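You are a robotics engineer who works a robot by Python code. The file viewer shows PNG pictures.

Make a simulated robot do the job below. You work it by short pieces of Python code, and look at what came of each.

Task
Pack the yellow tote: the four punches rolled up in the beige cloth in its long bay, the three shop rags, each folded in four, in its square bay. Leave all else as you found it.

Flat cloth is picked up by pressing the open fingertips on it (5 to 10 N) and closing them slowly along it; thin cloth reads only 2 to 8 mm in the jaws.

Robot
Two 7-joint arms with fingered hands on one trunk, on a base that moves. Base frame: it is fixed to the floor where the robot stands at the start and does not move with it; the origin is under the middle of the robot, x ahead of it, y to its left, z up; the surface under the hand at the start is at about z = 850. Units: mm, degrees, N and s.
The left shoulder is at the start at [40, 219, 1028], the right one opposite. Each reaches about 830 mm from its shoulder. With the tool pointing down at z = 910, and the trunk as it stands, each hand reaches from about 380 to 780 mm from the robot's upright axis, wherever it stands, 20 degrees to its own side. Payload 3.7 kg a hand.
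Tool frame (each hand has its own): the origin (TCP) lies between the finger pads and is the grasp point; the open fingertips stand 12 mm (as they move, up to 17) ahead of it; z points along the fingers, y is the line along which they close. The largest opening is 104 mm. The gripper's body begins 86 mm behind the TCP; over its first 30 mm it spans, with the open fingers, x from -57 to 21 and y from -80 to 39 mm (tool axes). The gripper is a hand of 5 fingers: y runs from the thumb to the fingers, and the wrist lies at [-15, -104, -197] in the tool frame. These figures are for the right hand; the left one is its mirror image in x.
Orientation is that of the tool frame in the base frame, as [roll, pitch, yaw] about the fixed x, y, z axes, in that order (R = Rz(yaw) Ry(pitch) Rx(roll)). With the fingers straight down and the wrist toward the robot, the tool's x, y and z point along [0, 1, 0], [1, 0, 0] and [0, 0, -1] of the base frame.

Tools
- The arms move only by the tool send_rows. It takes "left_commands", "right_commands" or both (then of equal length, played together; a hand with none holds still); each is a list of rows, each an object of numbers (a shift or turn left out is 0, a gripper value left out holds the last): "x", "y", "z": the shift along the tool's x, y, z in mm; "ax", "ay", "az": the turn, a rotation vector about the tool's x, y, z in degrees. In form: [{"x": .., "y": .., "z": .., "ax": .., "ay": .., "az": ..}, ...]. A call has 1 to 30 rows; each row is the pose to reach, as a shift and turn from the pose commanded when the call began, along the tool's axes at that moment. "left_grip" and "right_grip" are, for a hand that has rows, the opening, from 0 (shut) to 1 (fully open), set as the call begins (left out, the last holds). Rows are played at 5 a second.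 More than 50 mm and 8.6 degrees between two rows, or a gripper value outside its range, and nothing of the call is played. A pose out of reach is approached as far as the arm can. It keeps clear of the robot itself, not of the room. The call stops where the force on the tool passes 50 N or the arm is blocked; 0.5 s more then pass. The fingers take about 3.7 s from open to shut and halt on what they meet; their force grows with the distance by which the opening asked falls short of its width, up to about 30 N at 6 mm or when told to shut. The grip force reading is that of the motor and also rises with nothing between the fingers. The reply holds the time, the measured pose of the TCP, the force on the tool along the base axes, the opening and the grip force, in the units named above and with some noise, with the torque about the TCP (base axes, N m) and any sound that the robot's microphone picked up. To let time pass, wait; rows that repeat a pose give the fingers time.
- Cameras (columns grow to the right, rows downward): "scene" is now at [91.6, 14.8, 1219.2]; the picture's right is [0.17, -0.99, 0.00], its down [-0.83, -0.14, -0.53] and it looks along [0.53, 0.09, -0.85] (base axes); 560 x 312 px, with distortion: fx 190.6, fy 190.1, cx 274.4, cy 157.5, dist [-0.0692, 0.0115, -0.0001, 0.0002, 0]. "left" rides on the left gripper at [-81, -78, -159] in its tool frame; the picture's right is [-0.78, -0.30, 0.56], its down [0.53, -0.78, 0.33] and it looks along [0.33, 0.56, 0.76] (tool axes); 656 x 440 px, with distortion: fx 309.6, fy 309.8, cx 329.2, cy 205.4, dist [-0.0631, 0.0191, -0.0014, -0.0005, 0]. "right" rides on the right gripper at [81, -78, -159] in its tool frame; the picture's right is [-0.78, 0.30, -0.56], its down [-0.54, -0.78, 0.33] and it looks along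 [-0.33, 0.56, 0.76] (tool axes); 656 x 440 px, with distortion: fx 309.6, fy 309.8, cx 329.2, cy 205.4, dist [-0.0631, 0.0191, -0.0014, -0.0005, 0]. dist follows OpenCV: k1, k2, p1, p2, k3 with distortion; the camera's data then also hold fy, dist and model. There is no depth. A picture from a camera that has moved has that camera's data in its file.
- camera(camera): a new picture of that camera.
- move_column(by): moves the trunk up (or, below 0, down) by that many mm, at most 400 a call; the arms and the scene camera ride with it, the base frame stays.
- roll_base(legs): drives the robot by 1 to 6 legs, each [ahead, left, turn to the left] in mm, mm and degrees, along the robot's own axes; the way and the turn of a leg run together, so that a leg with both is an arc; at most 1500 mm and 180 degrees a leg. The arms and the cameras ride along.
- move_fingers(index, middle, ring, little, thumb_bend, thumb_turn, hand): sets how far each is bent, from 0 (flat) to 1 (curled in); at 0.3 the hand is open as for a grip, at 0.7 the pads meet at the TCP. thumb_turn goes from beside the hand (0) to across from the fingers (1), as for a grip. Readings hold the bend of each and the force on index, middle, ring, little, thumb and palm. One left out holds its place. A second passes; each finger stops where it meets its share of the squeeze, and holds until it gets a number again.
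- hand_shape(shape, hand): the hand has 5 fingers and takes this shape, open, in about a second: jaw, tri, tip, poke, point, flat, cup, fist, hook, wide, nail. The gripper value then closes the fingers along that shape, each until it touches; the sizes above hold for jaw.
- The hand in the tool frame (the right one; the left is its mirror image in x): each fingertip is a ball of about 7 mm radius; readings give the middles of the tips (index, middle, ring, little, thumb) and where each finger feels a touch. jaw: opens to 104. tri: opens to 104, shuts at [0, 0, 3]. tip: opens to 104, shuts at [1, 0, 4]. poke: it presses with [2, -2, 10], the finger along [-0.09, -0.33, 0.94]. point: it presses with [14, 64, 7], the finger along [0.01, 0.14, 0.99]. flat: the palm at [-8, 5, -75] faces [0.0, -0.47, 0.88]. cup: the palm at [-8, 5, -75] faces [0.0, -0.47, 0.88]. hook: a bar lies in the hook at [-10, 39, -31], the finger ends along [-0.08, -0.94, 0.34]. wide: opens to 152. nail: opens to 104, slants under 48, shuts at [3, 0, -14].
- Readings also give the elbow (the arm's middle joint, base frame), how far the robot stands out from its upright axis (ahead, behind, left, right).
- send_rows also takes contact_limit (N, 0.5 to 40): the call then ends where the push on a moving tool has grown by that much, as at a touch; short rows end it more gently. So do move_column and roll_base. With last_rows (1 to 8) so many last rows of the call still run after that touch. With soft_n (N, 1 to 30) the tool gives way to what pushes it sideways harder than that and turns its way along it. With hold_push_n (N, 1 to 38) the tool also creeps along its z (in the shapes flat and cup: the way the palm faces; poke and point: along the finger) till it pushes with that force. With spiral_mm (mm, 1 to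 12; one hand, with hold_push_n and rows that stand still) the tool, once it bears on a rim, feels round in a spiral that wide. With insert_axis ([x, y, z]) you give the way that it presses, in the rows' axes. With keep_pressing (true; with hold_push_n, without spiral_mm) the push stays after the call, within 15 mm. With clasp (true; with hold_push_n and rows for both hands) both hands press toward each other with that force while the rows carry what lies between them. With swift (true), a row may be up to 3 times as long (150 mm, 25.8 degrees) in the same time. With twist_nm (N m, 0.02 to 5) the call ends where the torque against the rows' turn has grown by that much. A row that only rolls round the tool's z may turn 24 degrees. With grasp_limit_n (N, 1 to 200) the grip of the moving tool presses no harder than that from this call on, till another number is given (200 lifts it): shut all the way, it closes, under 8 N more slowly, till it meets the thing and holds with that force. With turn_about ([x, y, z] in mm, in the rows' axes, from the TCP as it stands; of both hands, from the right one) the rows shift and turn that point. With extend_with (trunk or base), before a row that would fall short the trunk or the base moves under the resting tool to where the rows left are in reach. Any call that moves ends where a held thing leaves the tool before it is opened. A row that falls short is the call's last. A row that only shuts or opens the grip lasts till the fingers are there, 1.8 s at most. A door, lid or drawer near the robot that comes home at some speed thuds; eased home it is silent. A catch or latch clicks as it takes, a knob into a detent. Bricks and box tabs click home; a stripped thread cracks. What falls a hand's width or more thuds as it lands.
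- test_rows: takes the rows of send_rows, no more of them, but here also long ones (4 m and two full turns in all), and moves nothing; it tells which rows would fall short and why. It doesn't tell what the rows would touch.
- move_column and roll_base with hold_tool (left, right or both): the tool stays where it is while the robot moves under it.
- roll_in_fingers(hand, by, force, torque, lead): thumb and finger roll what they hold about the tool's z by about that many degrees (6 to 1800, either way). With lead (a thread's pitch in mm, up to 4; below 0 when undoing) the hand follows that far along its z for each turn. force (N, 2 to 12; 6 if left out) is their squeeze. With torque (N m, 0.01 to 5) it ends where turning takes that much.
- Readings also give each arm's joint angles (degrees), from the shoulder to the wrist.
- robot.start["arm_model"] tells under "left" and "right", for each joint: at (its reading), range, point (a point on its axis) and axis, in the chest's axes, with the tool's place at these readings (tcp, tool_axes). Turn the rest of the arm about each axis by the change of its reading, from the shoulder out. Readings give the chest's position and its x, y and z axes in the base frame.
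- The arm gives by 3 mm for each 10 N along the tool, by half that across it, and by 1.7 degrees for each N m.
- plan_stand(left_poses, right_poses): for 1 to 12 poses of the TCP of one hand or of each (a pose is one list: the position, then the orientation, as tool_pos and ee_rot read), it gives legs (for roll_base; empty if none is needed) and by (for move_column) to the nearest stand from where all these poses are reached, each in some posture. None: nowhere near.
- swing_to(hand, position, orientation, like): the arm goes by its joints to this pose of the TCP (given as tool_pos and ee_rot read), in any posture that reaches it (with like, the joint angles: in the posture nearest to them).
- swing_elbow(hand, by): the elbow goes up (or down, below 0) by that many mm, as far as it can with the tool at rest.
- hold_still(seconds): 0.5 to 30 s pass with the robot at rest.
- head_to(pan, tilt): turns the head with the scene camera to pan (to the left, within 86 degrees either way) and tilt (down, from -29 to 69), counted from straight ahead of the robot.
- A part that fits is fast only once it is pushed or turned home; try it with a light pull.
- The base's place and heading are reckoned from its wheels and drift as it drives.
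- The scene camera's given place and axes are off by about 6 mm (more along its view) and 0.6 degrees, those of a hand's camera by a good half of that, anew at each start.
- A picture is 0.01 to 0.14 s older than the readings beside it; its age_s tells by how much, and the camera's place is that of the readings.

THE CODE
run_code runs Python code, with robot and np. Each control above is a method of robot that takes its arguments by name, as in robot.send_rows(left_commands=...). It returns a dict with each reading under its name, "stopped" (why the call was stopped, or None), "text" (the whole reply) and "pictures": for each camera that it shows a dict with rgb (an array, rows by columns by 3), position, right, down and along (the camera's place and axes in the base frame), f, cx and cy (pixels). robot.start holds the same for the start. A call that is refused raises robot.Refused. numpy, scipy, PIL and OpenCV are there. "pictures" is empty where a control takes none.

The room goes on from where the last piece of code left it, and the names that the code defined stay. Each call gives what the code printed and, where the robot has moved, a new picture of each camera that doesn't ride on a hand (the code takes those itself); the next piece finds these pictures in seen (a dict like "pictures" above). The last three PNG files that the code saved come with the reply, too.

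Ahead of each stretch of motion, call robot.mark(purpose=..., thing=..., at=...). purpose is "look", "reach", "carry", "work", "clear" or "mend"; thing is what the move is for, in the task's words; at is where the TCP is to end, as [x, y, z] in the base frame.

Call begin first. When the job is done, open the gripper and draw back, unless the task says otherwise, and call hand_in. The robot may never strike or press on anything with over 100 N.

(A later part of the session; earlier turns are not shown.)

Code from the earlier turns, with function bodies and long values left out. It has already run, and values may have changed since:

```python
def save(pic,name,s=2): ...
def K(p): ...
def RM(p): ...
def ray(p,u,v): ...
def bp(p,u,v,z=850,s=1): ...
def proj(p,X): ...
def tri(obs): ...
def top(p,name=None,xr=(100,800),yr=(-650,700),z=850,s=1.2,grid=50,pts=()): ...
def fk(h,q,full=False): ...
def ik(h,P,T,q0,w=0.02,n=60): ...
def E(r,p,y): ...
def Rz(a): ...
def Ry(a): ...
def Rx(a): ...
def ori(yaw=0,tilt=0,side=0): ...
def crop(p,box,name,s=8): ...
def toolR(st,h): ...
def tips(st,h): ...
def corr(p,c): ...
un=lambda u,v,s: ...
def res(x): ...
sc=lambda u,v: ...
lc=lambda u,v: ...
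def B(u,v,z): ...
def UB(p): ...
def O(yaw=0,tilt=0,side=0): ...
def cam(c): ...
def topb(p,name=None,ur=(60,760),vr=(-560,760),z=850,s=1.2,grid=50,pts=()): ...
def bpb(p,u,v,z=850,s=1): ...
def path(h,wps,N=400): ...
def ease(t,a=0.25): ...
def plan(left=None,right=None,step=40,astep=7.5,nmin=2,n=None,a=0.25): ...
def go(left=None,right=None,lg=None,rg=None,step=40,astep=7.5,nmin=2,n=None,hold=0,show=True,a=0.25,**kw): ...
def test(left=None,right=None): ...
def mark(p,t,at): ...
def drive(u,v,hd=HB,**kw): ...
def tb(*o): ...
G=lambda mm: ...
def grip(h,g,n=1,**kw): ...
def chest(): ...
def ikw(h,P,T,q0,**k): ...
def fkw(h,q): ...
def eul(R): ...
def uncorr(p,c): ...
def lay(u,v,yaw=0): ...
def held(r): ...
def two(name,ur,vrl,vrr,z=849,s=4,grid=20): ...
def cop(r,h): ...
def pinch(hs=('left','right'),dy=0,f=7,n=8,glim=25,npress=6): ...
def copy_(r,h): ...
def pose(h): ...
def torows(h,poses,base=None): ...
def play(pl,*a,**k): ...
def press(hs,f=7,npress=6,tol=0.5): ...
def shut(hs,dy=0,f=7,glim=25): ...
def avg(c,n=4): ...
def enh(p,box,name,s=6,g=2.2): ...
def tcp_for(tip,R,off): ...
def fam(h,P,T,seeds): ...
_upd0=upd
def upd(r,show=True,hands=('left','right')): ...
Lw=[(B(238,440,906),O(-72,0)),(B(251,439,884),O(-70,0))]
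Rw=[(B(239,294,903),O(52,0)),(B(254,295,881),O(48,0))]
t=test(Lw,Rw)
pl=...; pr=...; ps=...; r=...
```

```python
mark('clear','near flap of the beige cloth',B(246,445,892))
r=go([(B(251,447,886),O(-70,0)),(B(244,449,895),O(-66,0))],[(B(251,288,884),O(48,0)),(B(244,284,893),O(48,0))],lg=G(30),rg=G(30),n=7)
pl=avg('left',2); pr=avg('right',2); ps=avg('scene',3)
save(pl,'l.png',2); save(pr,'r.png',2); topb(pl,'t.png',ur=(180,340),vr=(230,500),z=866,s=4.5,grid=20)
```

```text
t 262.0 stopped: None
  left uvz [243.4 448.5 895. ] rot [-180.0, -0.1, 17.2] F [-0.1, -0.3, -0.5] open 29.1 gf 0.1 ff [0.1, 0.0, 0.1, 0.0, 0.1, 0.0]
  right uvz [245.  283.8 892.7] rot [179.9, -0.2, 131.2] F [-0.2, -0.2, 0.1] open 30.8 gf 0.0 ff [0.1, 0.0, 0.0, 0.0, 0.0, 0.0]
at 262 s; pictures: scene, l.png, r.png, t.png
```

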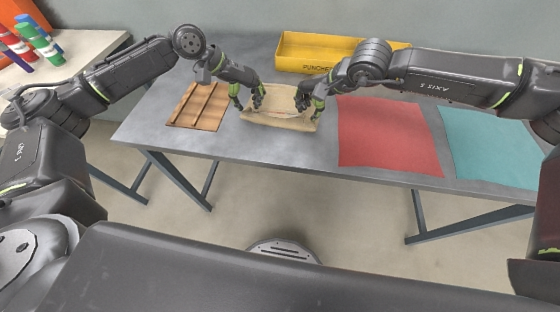

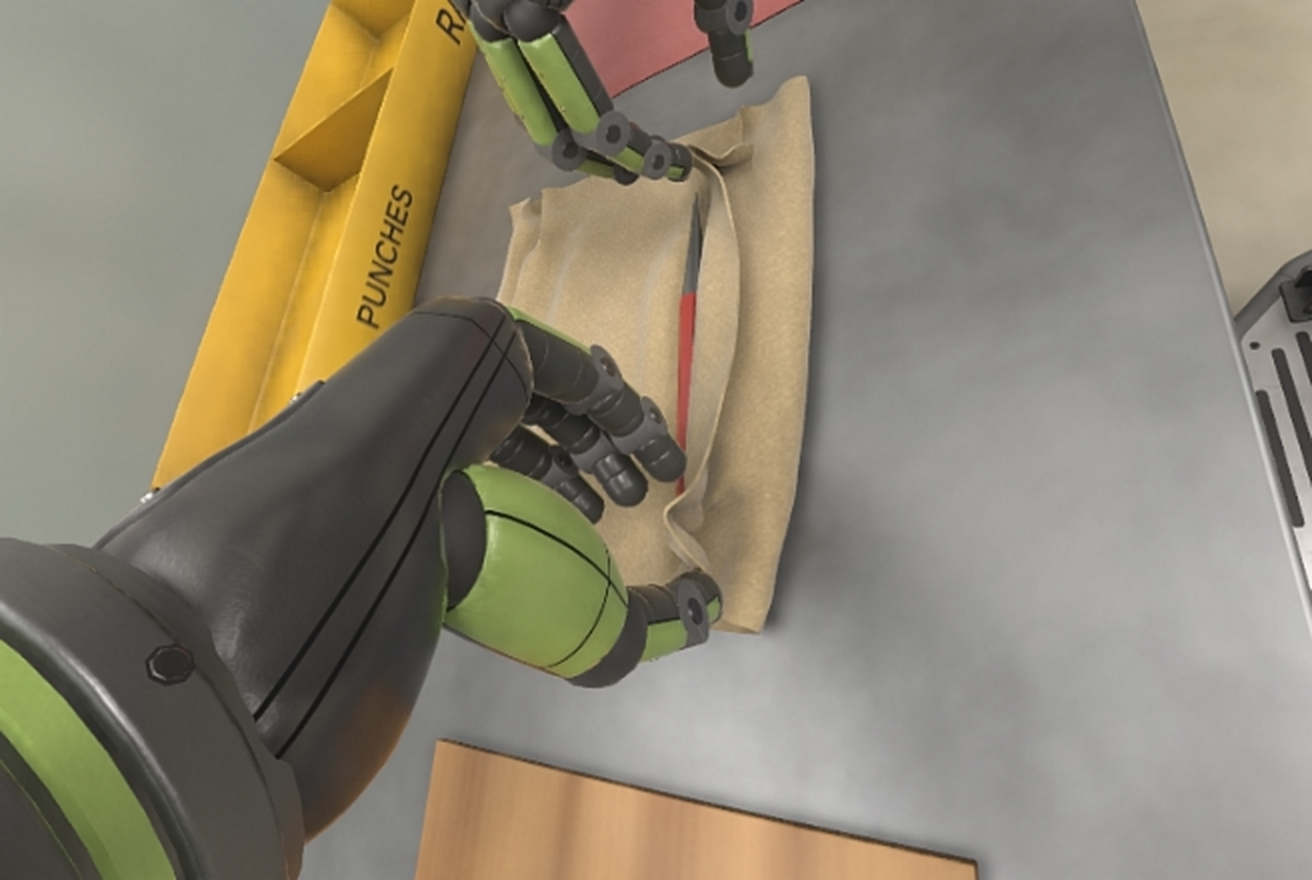

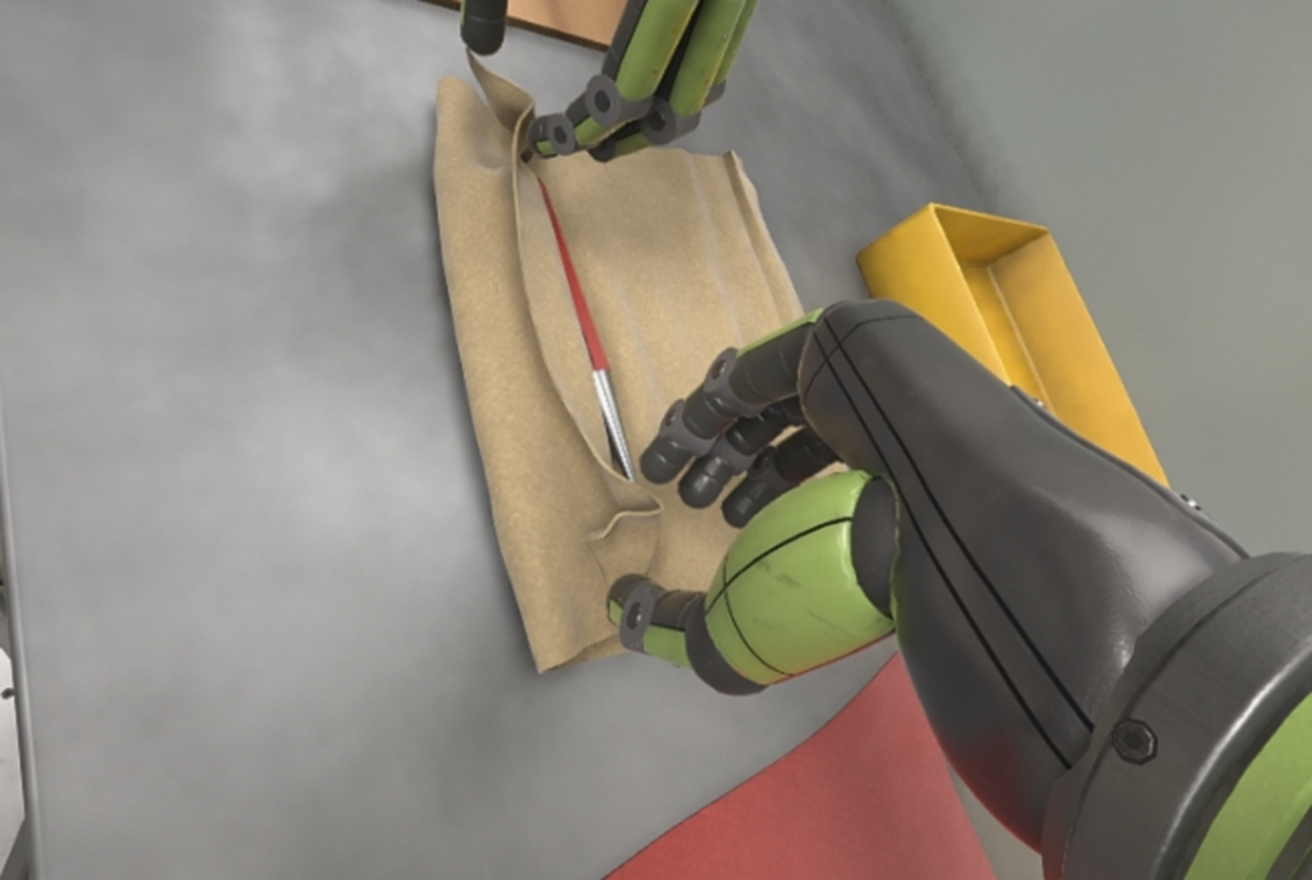

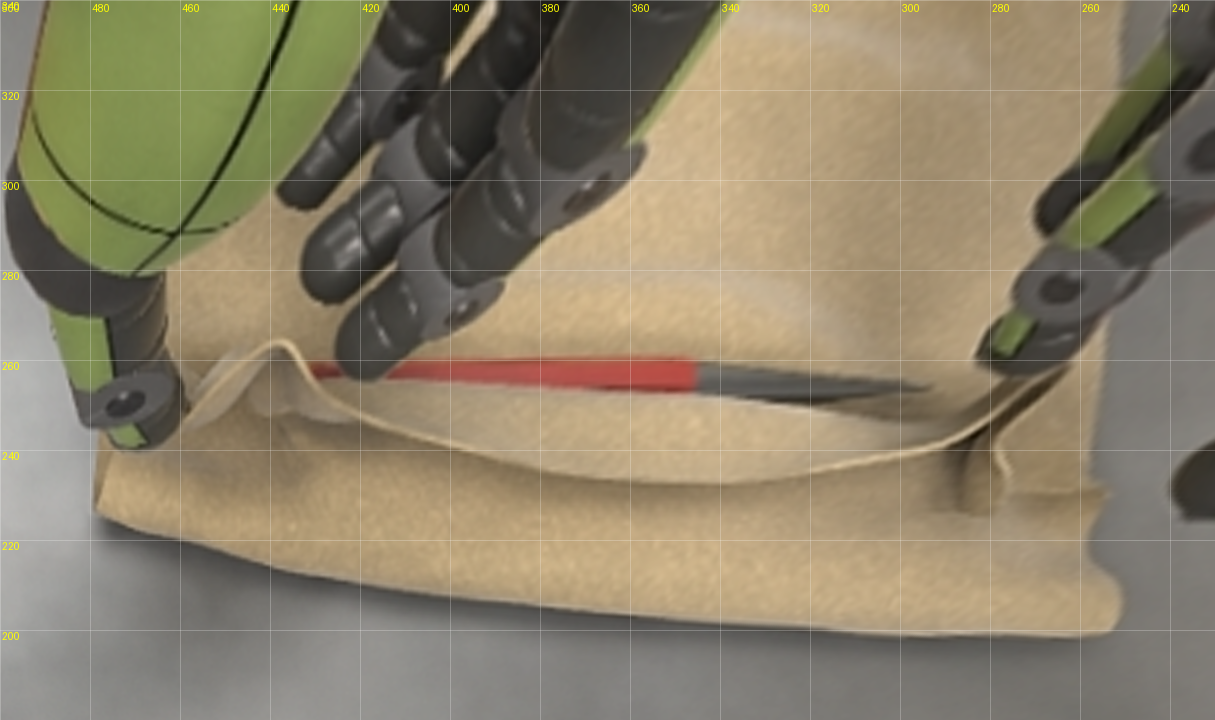

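```python
mark('work','near flap of the beige cloth',B(265,358,882))
Lw=[(B(236,440,908),O(-58,0)),(B(200,385,908),O(-32,-3)),(B(186,360,895),O(-20,-4)),(B(192,358,882),O(-18,-4))]
Rw=[(B(262,277,908),O(42,0)),(B(330,268,910),O(25,0)),(B(378,266,900),O(13,0)),(B(392,266,892),O(10,0))]
t=test(Lw,Rw)
if 'short' not in t['text']:
    r=go(Lw,Rw,lg=G(30),rg=G(44),step=24)
    r=go([(B(268,358,881),O(-18,-4))],None,step=11,contact_limit=5)
    pl=avg('left',2); pr=avg('right',2); ps=avg('scene',3)
    save(pl,'l.png',2); save(pr,'r.png',2); enh(ps,(225,70,340,165),'c.png',10,1.5)
```

```text
every row is in reach
left fingertips at the last pose, as now bent (base frame): [[250.0, 319.0, 877.0], [257.0, 335.0, 877.0], [265.0, 350.0, 880.0], [274.0, 362.0, 892.0], [212.0, 343.0, 881.0]]
right fingertips at the last pose, as now bent (base frame): [[441.0, 225.0, 888.0], [442.0, 208.0, 888.0], [443.0, 191.0, 892.0], [446.0, 176.0, 904.0], [397.0, 217.0, 889.0]]
t 264.3 stopped: None
  left uvz [192.8 358.7 882.2] rot [-175.9, 0.0, 65.5] F [-0.1, -0.4, -0.2] open 29.1 gf 0.1 ff [0.0, 0.0, 0.0, 0.0, 0.0, 0.1]
  right uvz [391.2 264.9 891.7] rot [-179.9, 0.1, 93.1] F [-0.3, 0.1, 0.0] open 43.4 gf 0.0 ff [0.0, 0.1, 0.0, 0.0, 0.1, 0.0]
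t 267.8 stopped: None
  left uvz [267.5 357.5 880.9] rot [-176.0, 0.0, 65.4] F [0.0, -0.3, -0.3] open 29.1 gf 0.1 ff [0.0, 0.0, 0.0, 0.0, 0.1, 0.0]
at 268 s; pictures: scene, l.png, r.png, c.png
```

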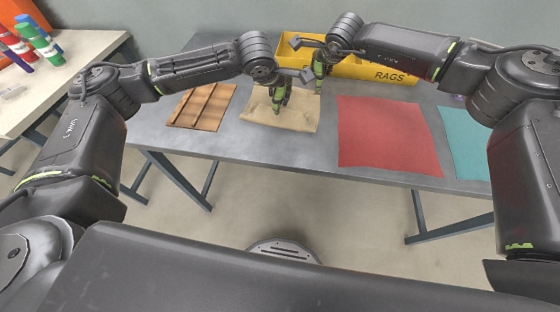

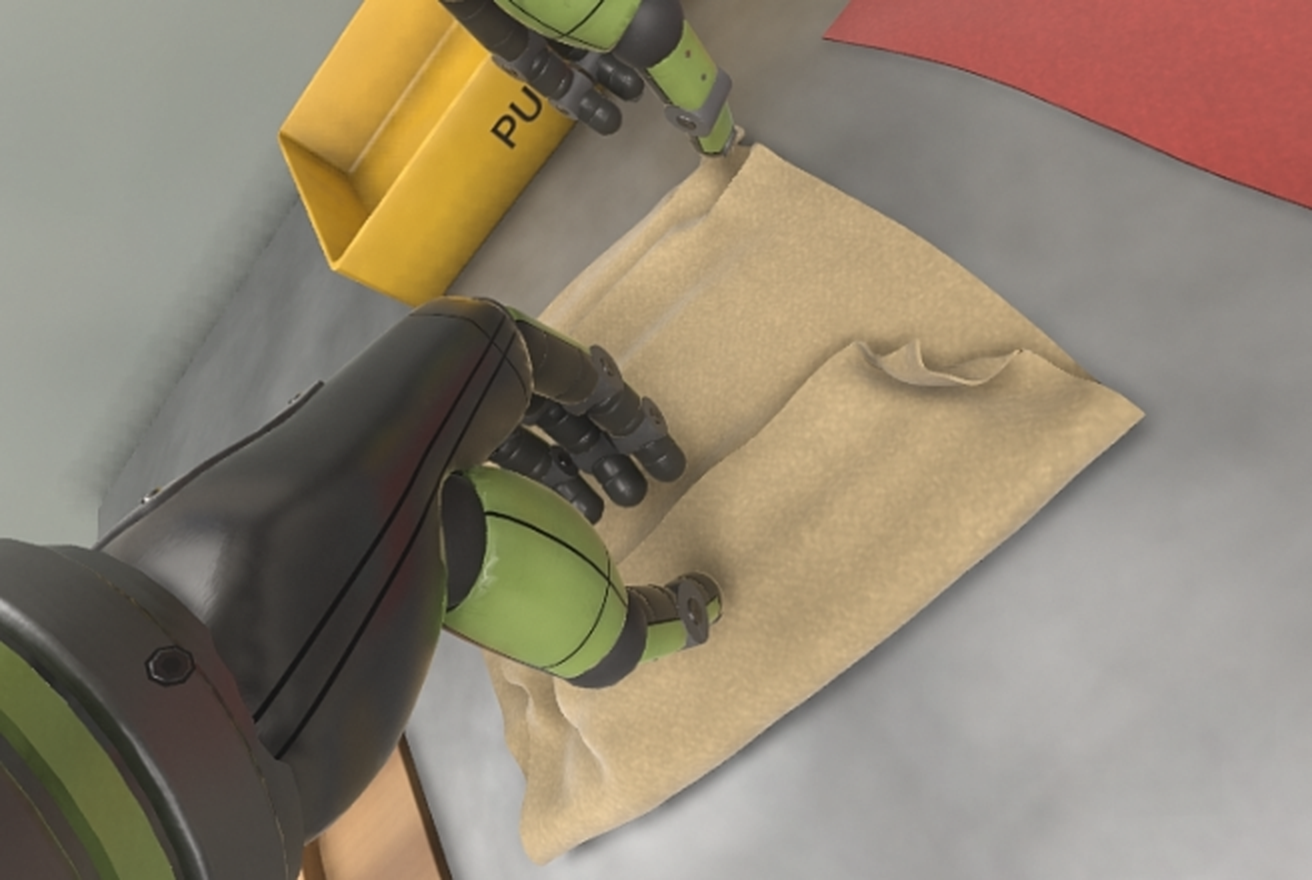

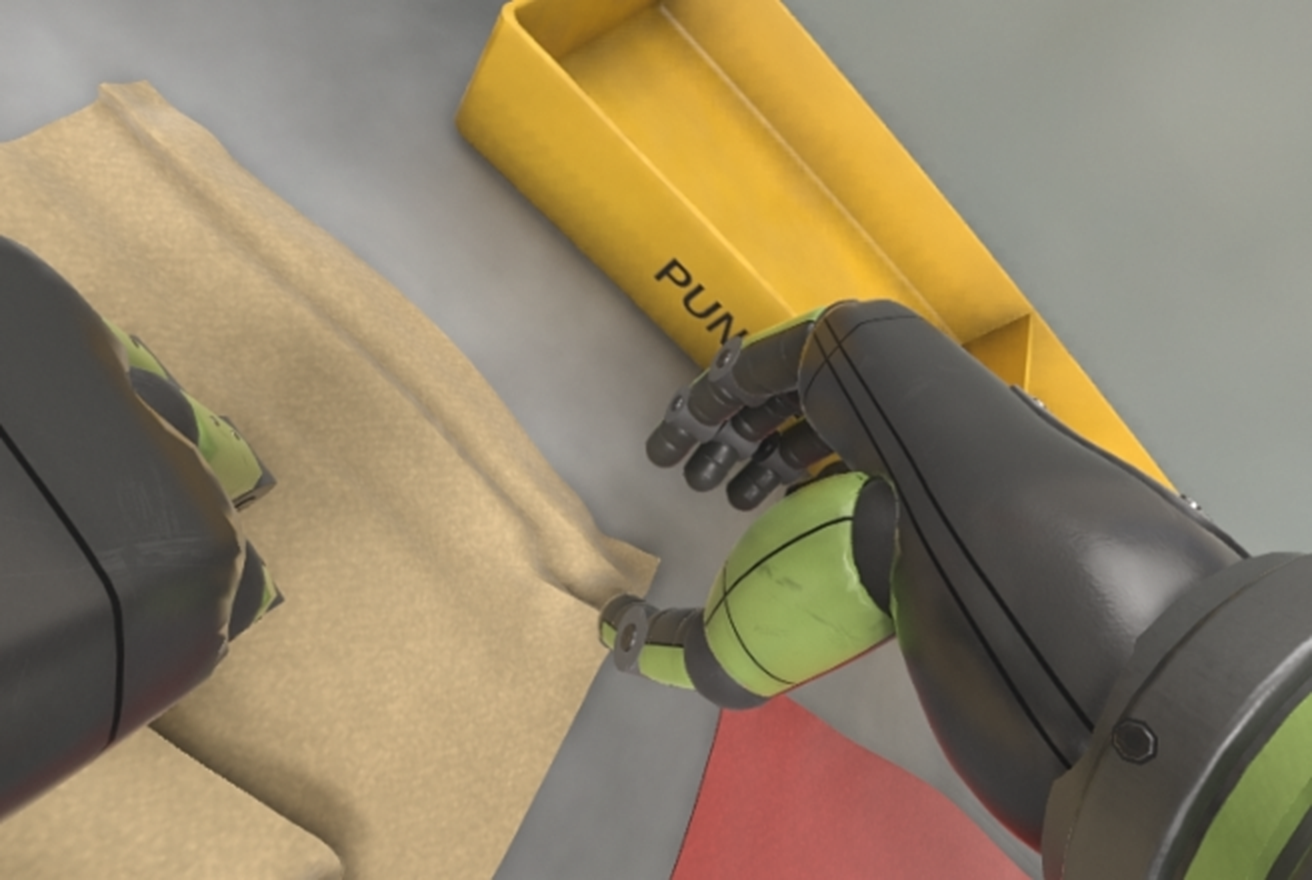

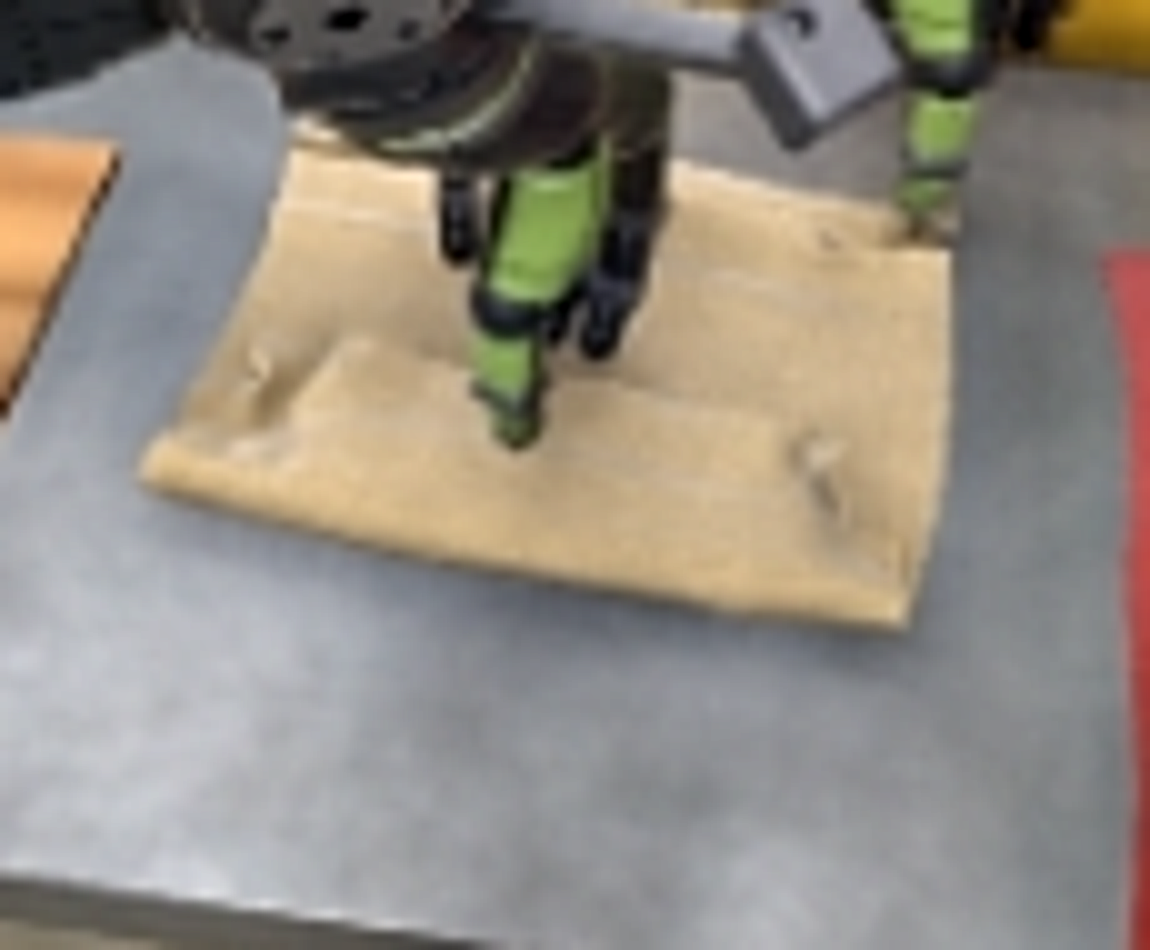

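```python
mark('reach','far corners of the beige cloth',B(404,452,886))
r=go([(B(290,368,897),O(-17,-3)),(B(370,435,900),O(-12,0)),(B(402,452,886),O(-10,0))],None,lg=G(40),step=28)
pl,pr=two('t.png',(330,460),(400,510),(220,330),z=852,s=6,grid=20)
ps=avg('scene',4); topb(ps,'s.png',ur=(160,460),vr=(220,520),z=852,s=3,grid=20)
```

```text
t 270.0 stopped: None
  left uvz [402.8 452.  885.7] rot [-180.0, 0.3, 73.2] F [-0.5, -0.3, -0.1] open 37.8 gf 0.0 ff [0.0, 0.0, 0.1, 0.0, 0.1, 0.0]
at 270 s; pictures: scene, t.png, s.png
```

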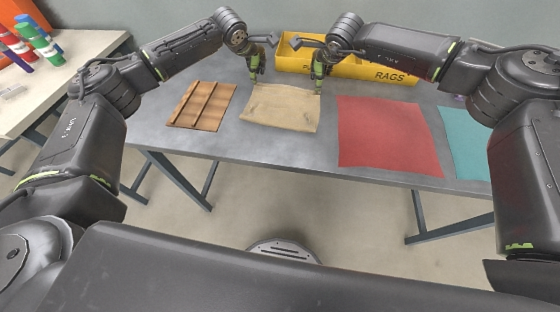

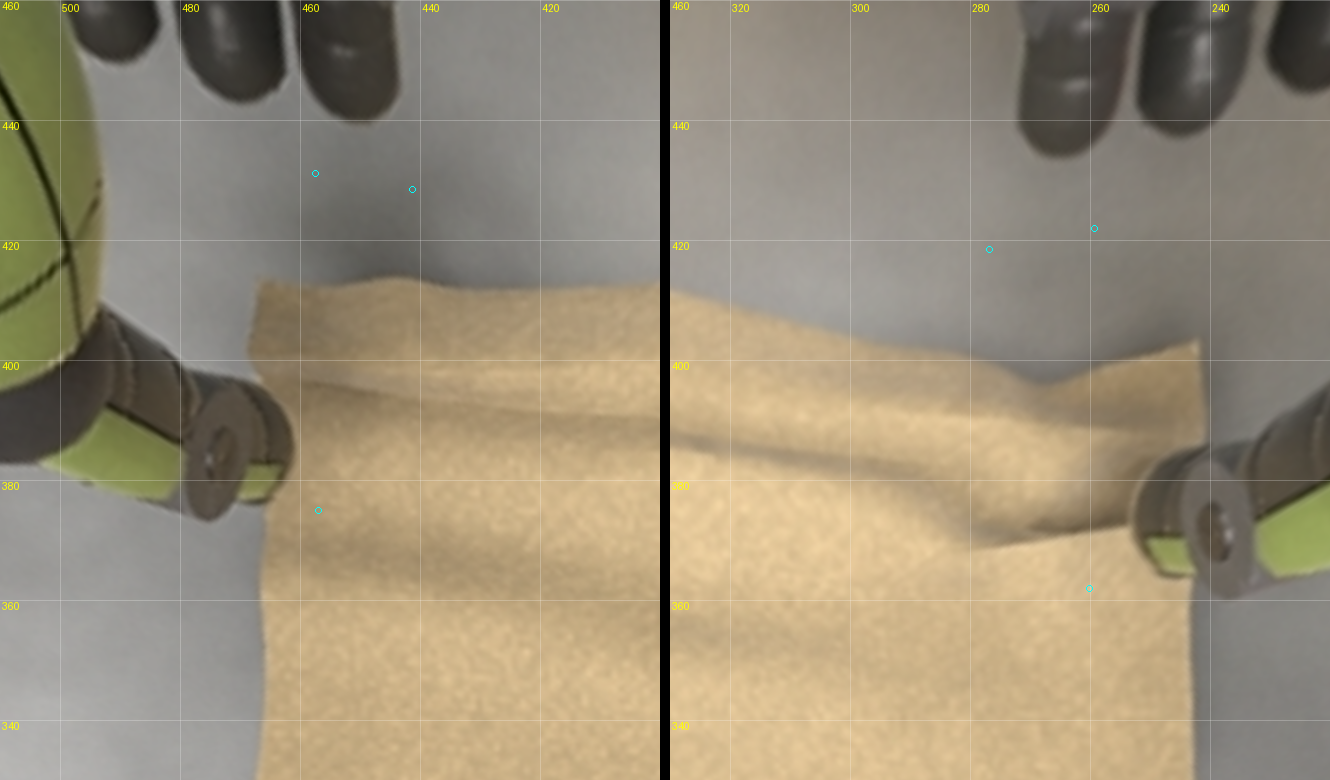

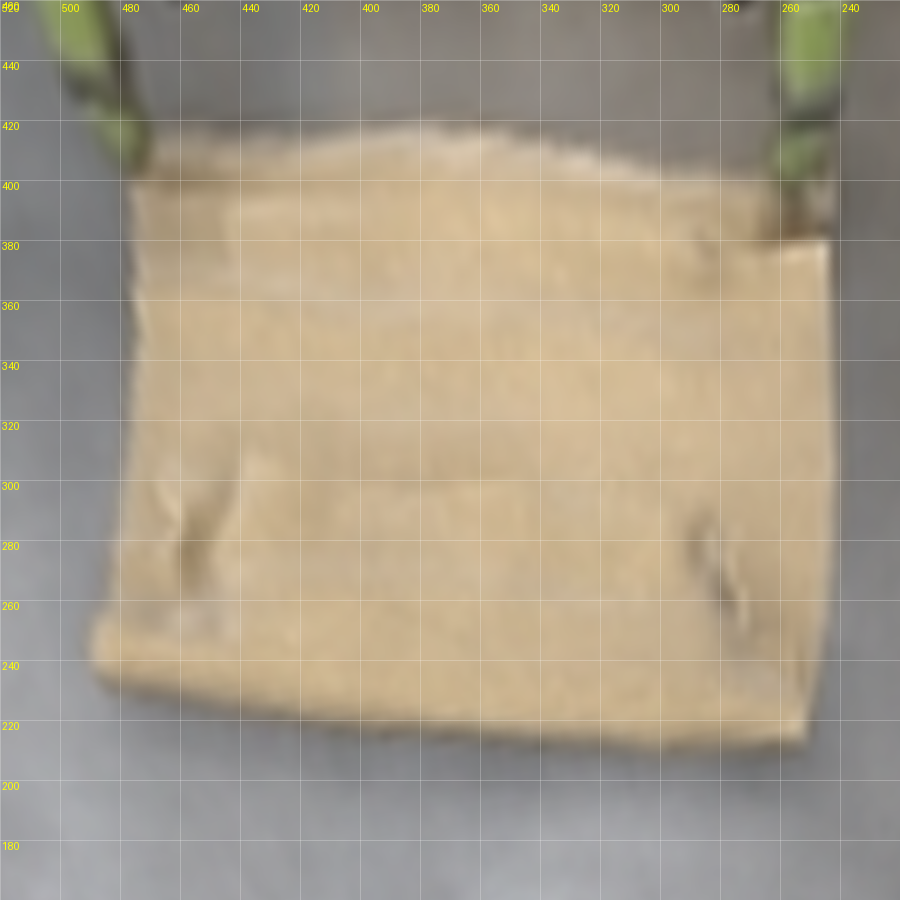

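```python
r=go([(B(389,449,876),O(-10,0)),(B(388,448,864),O(-10,0))],[(B(377,263,878),O(10,0)),(B(375,263,864),O(10,0))],lg=G(31),rg=G(31),step=9)
r=press(('left','right'),tol=0.7)
r=shut(('left','right'),dy=-10)
pl=avg('left',2); pr=avg('right',2)
enh(pl,(270,170,450,350),'a.png',5,1.5); enh(pr,(220,190,400,350),'b.png',5,1.5)
```

```text
t 271.5 stopped: None
  left uvz [388.1 448.1 864.2] rot [-179.9, -0.2, 73.2] F [0.0, -0.3, -0.2] open 31.1 gf 0.1 ff [0.0, 0.0, 0.0, 0.1, 0.1, 0.0]
  right uvz [375.8 263.2 864.4] rot [180.0, 0.0, 93.1] F [-0.3, -0.2, 0.2] open 28.8 gf 0.0 ff [0.1, 0.0, 0.0, 0.1, 0.0, 0.0]
  press {'left': (np.float64(7.5), 12, [388.3, 447.8, 859.7]), 'right': (np.float64(6.6), -21, [375.5, 263.3, 858.9])}
  press {'left': (np.float64(7.8), -22, [388.2, 447.5, 860.1]), 'right': (np.float64(7.5), 17, [376.2, 263.7, 859.1])}
  press {'left': (np.float64(6.8), 23, [388.5, 447.1, 860.1]), 'right': (np.float64(8.6), -18, [375.8, 264.0, 859.6])}
  press {'left': (np.float64(6.2), -11, [388.1, 446.9, 860.1]), 'right': (np.float64(5.7), 8, [375.8, 264.0, 859.0])}
t 279.6 stopped: None
  left uvz [377.3 447.7 860.3] rot [179.1, 0.1, 73.1] F [-1.5, -1.1, 6.3] open 0.0 gf 25.1 ff [0.1, 0.0, 0.1, 0.0, 0.1, 0.0]
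  right uvz [365.4 262.5 860.5] rot [-178.5, -0.2, 93.3] F [-0.2, -0.2, 8.0] open 0.0 gf 24.7 ff [0.1, 0.1, 0.0, 0.0, 0.1, 0.0]
   left [[-5.5, 7.1, 3.8], [10.7, 4.5, 3.5], [-0.3, -6.2, 2.4]]
   right [[5.5, 6.2, 4.9], [-10.5, 1.6, 5.0], [1.0, -7.3, 4.9]]
at 280 s; pictures: scene, a.png, b.png
```

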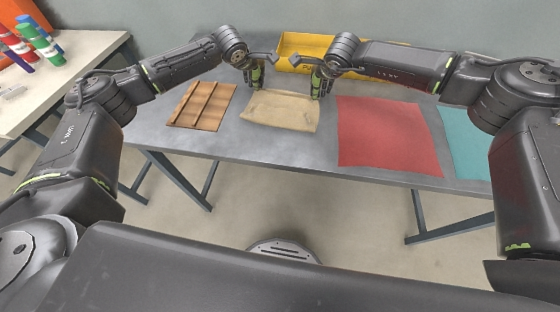

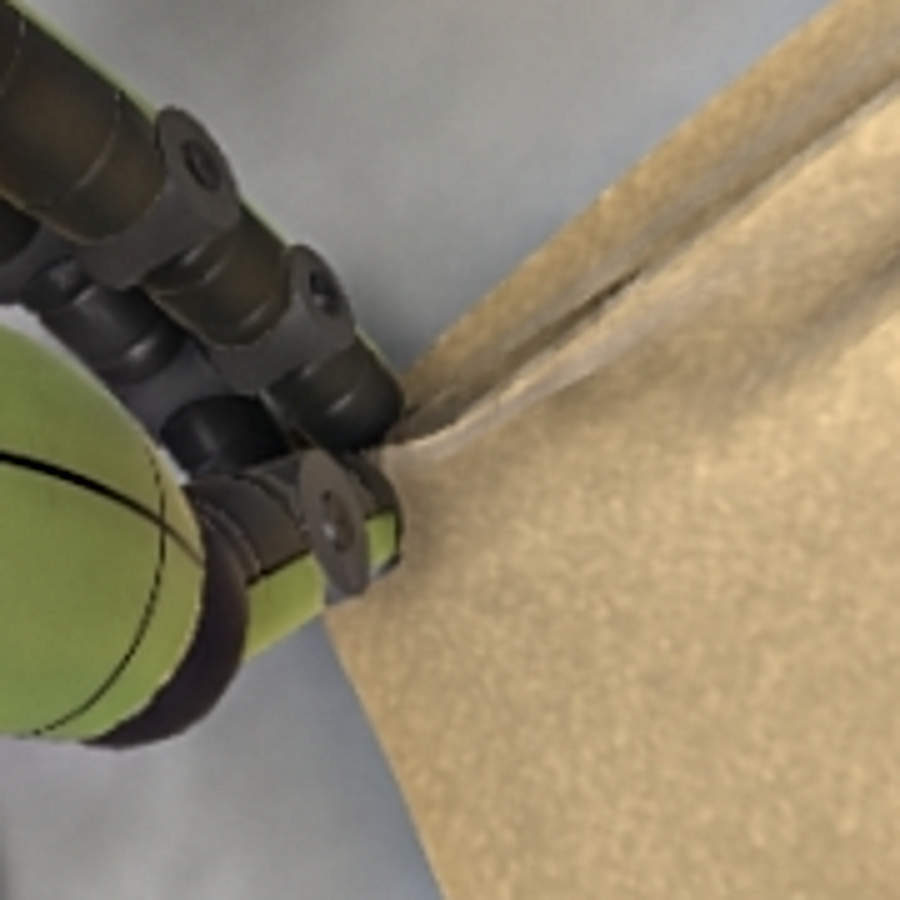

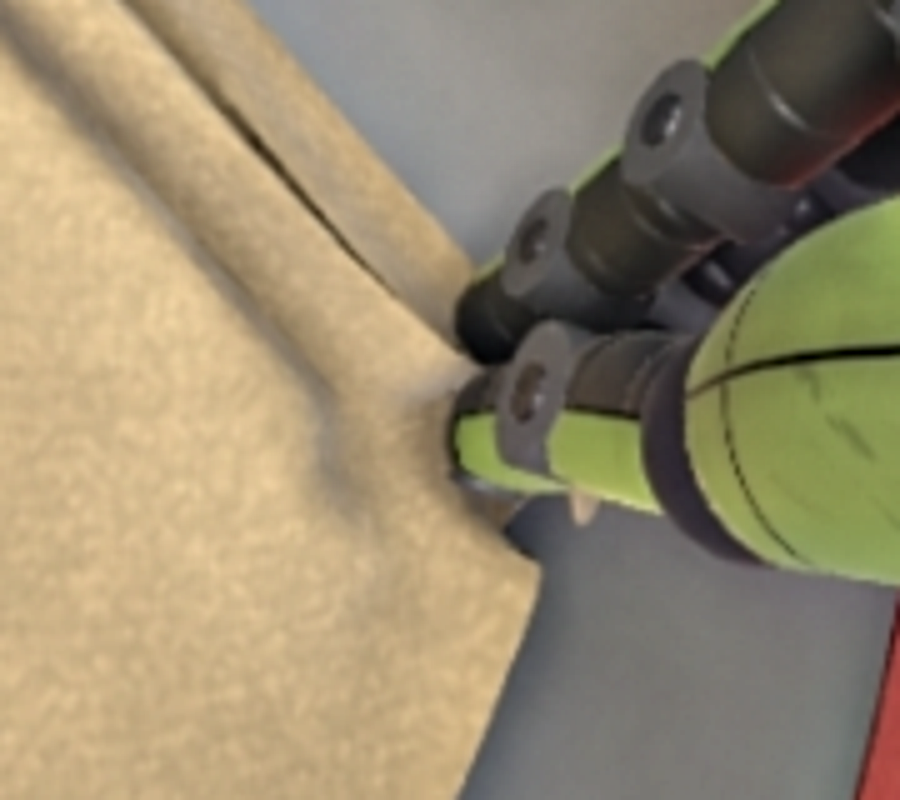

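```python
mark('work','beige cloth round the punches',B(178,452,875))
Lw=[(B(368,448,888),O(-10,0)),(B(322,449,938),O(-10,0)),(B(258,450,962),O(-10,0))]
Rw=[(B(358,262.5,886),O(10,0)),(B(318,262.5,931),O(10,0)),(B(260,263,951),O(10,0))]
r=go(Lw,Rw,step=22)
for h in ('left','right'): print(h,[r[h+'_fingertips'][i] for i in (0,1,4)])
pl=avg('left',2); pr=avg('right',2); ps=avg('scene',3)
save(pl,'l.png',2); save(pr,'r.png',2); enh(ps,(225,70,340,165),'c.png',10,1.5)
```

```text
t 282.2 stopped: None
  left uvz [259.1 451.1 961.1] rot [-179.8, -0.3, 73.4] F [0.0, -0.5, -0.3] open 0.0 gf 25.2 ff [0.0, 0.0, 0.0, 0.0, 0.0, 0.1]
  right uvz [260.4 262.7 950.5] rot [-179.8, 0.2, 93.3] F [-0.1, -0.3, 0.2] open 0.0 gf 25.4 ff [0.0, 0.0, 0.0, 0.0, 0.1, 0.0]
left [[-8.9, 8.1, 4.7], [10.8, 1.8, 1.8], [-2.5, -4.0, 2.3]]
right [[7.3, 5.6, 4.9], [-10.5, 1.6, 5.0], [1.0, -6.0, 5.3]]
at 283 s; pictures: scene, l.png, r.png, c.png
```

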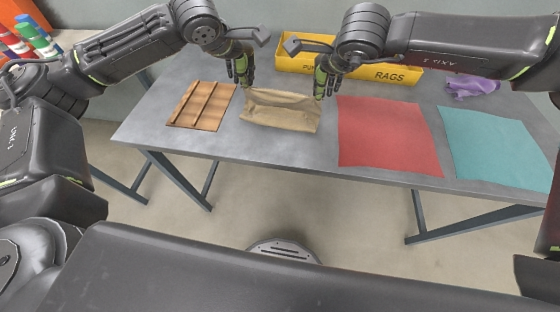

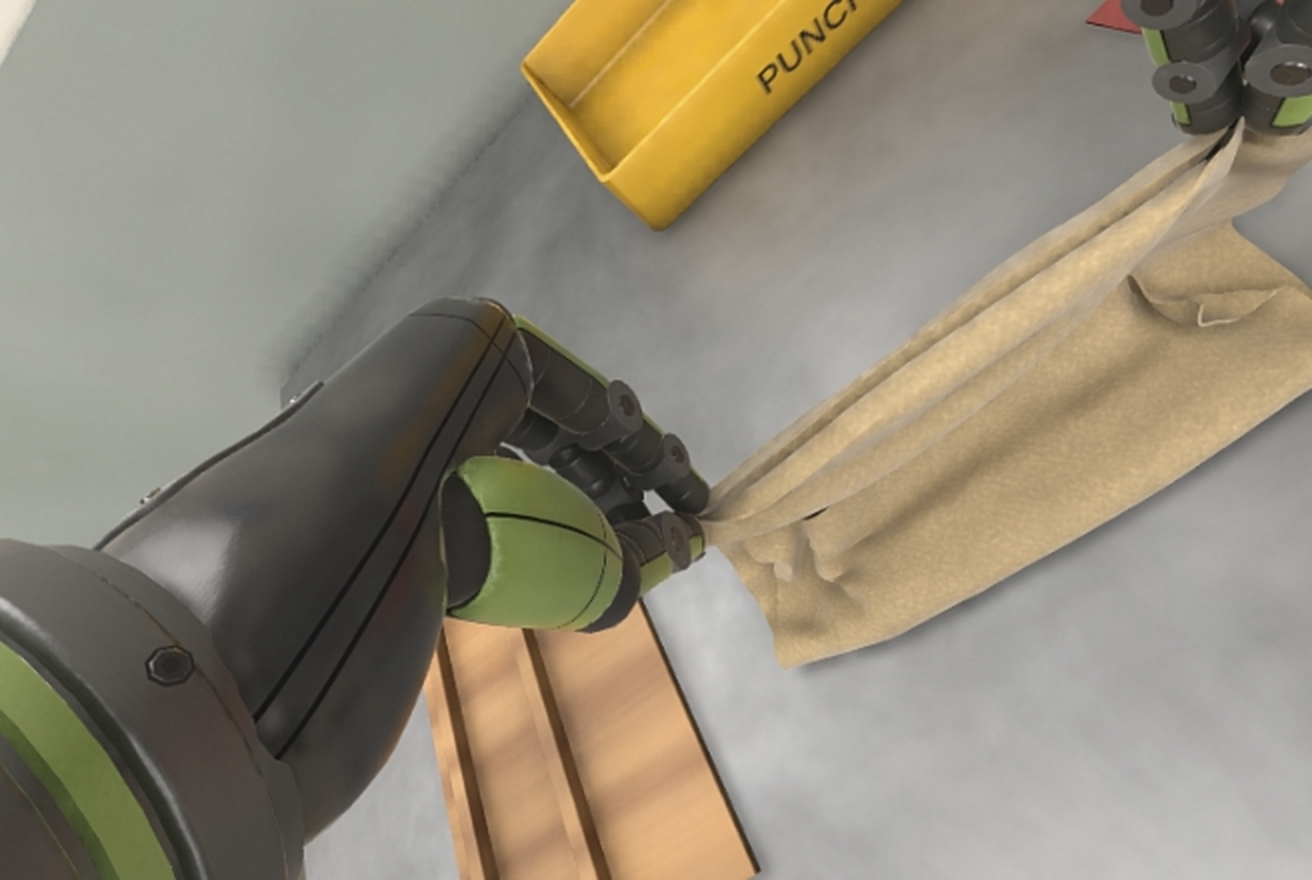

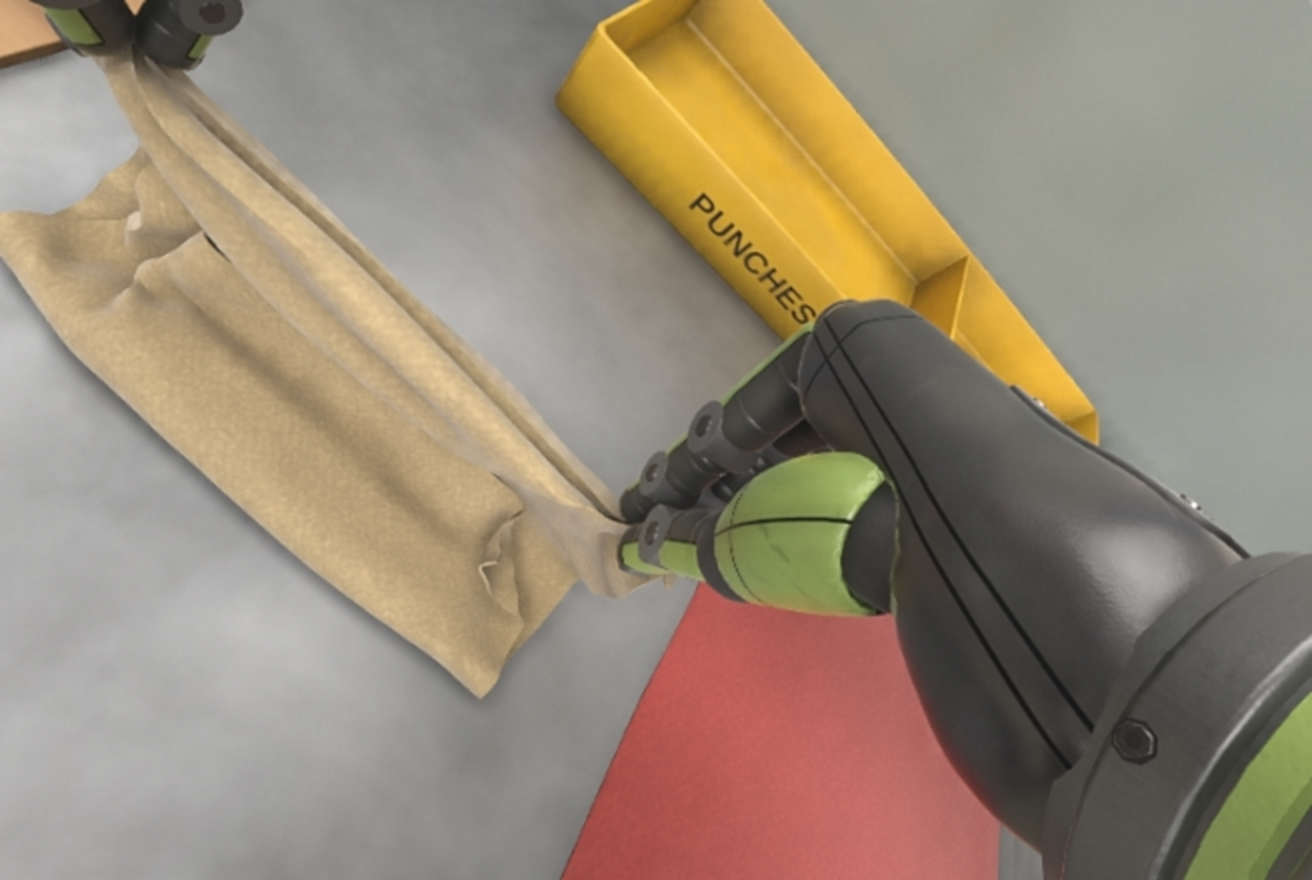

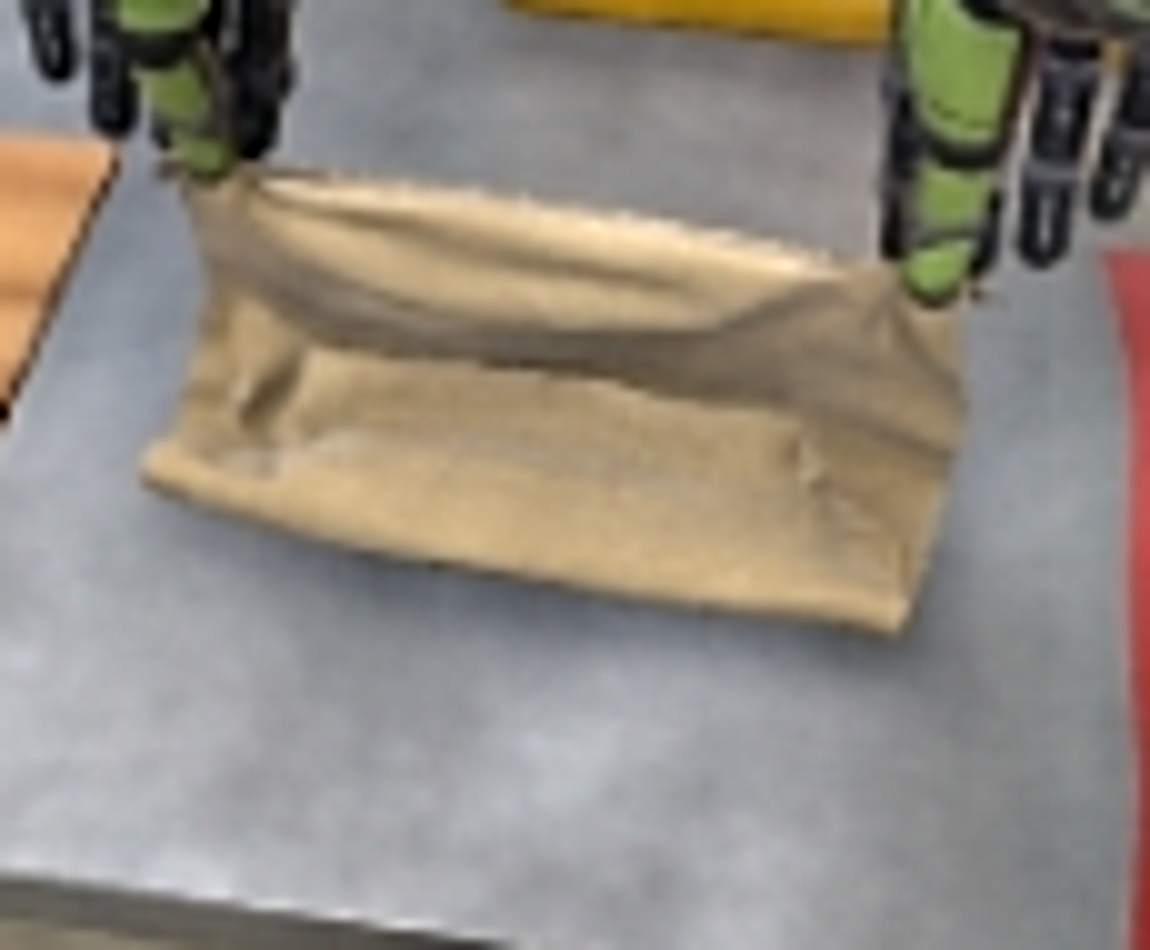

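```python
Lw=[(B(205,454,940),O(-10,0)),(B(168,457,885),O(-10,0))]
Rw=[(B(212,265,931),O(10,0)),(B(176,268,883),O(10,0))]
r=go(Lw,Rw,step=18)
for h in ('left','right'): print(h,[r[h+'_fingertips'][i] for i in (0,1,4)])
pl=avg('left',2); pr=avg('right',2); ps=avg('scene',3)
save(pl,'l.png',2); save(pr,'r.png',2); enh(ps,(225,80,340,165),'c.png',10,1.5)
```

```text
t 285.2 stopped: None
  left uvz [167.5 457.  884.8] rot [-179.9, 0.2, 73.4] F [0.0, -0.5, -0.2] open 0.0 gf 24.8 ff [0.1, 0.0, 0.0, 0.0, 0.1, 0.0]
  right uvz [176.2 268.6 883.1] rot [-179.8, -0.1, 93.2] F [-0.2, -0.1, 0.1] open 0.0 gf 25.0 ff [0.0, 0.1, 0.0, 0.0, 0.0, 0.0]
left [[-8.9, 8.1, 4.7], [10.8, 1.8, 1.8], [-2.5, -4.0, 2.3]]
right [[7.3, 5.6, 4.9], [-10.5, 1.6, 5.0], [1.0, -6.0, 5.3]]
at 286 s; pictures: scene, l.png, r.png, c.png
```

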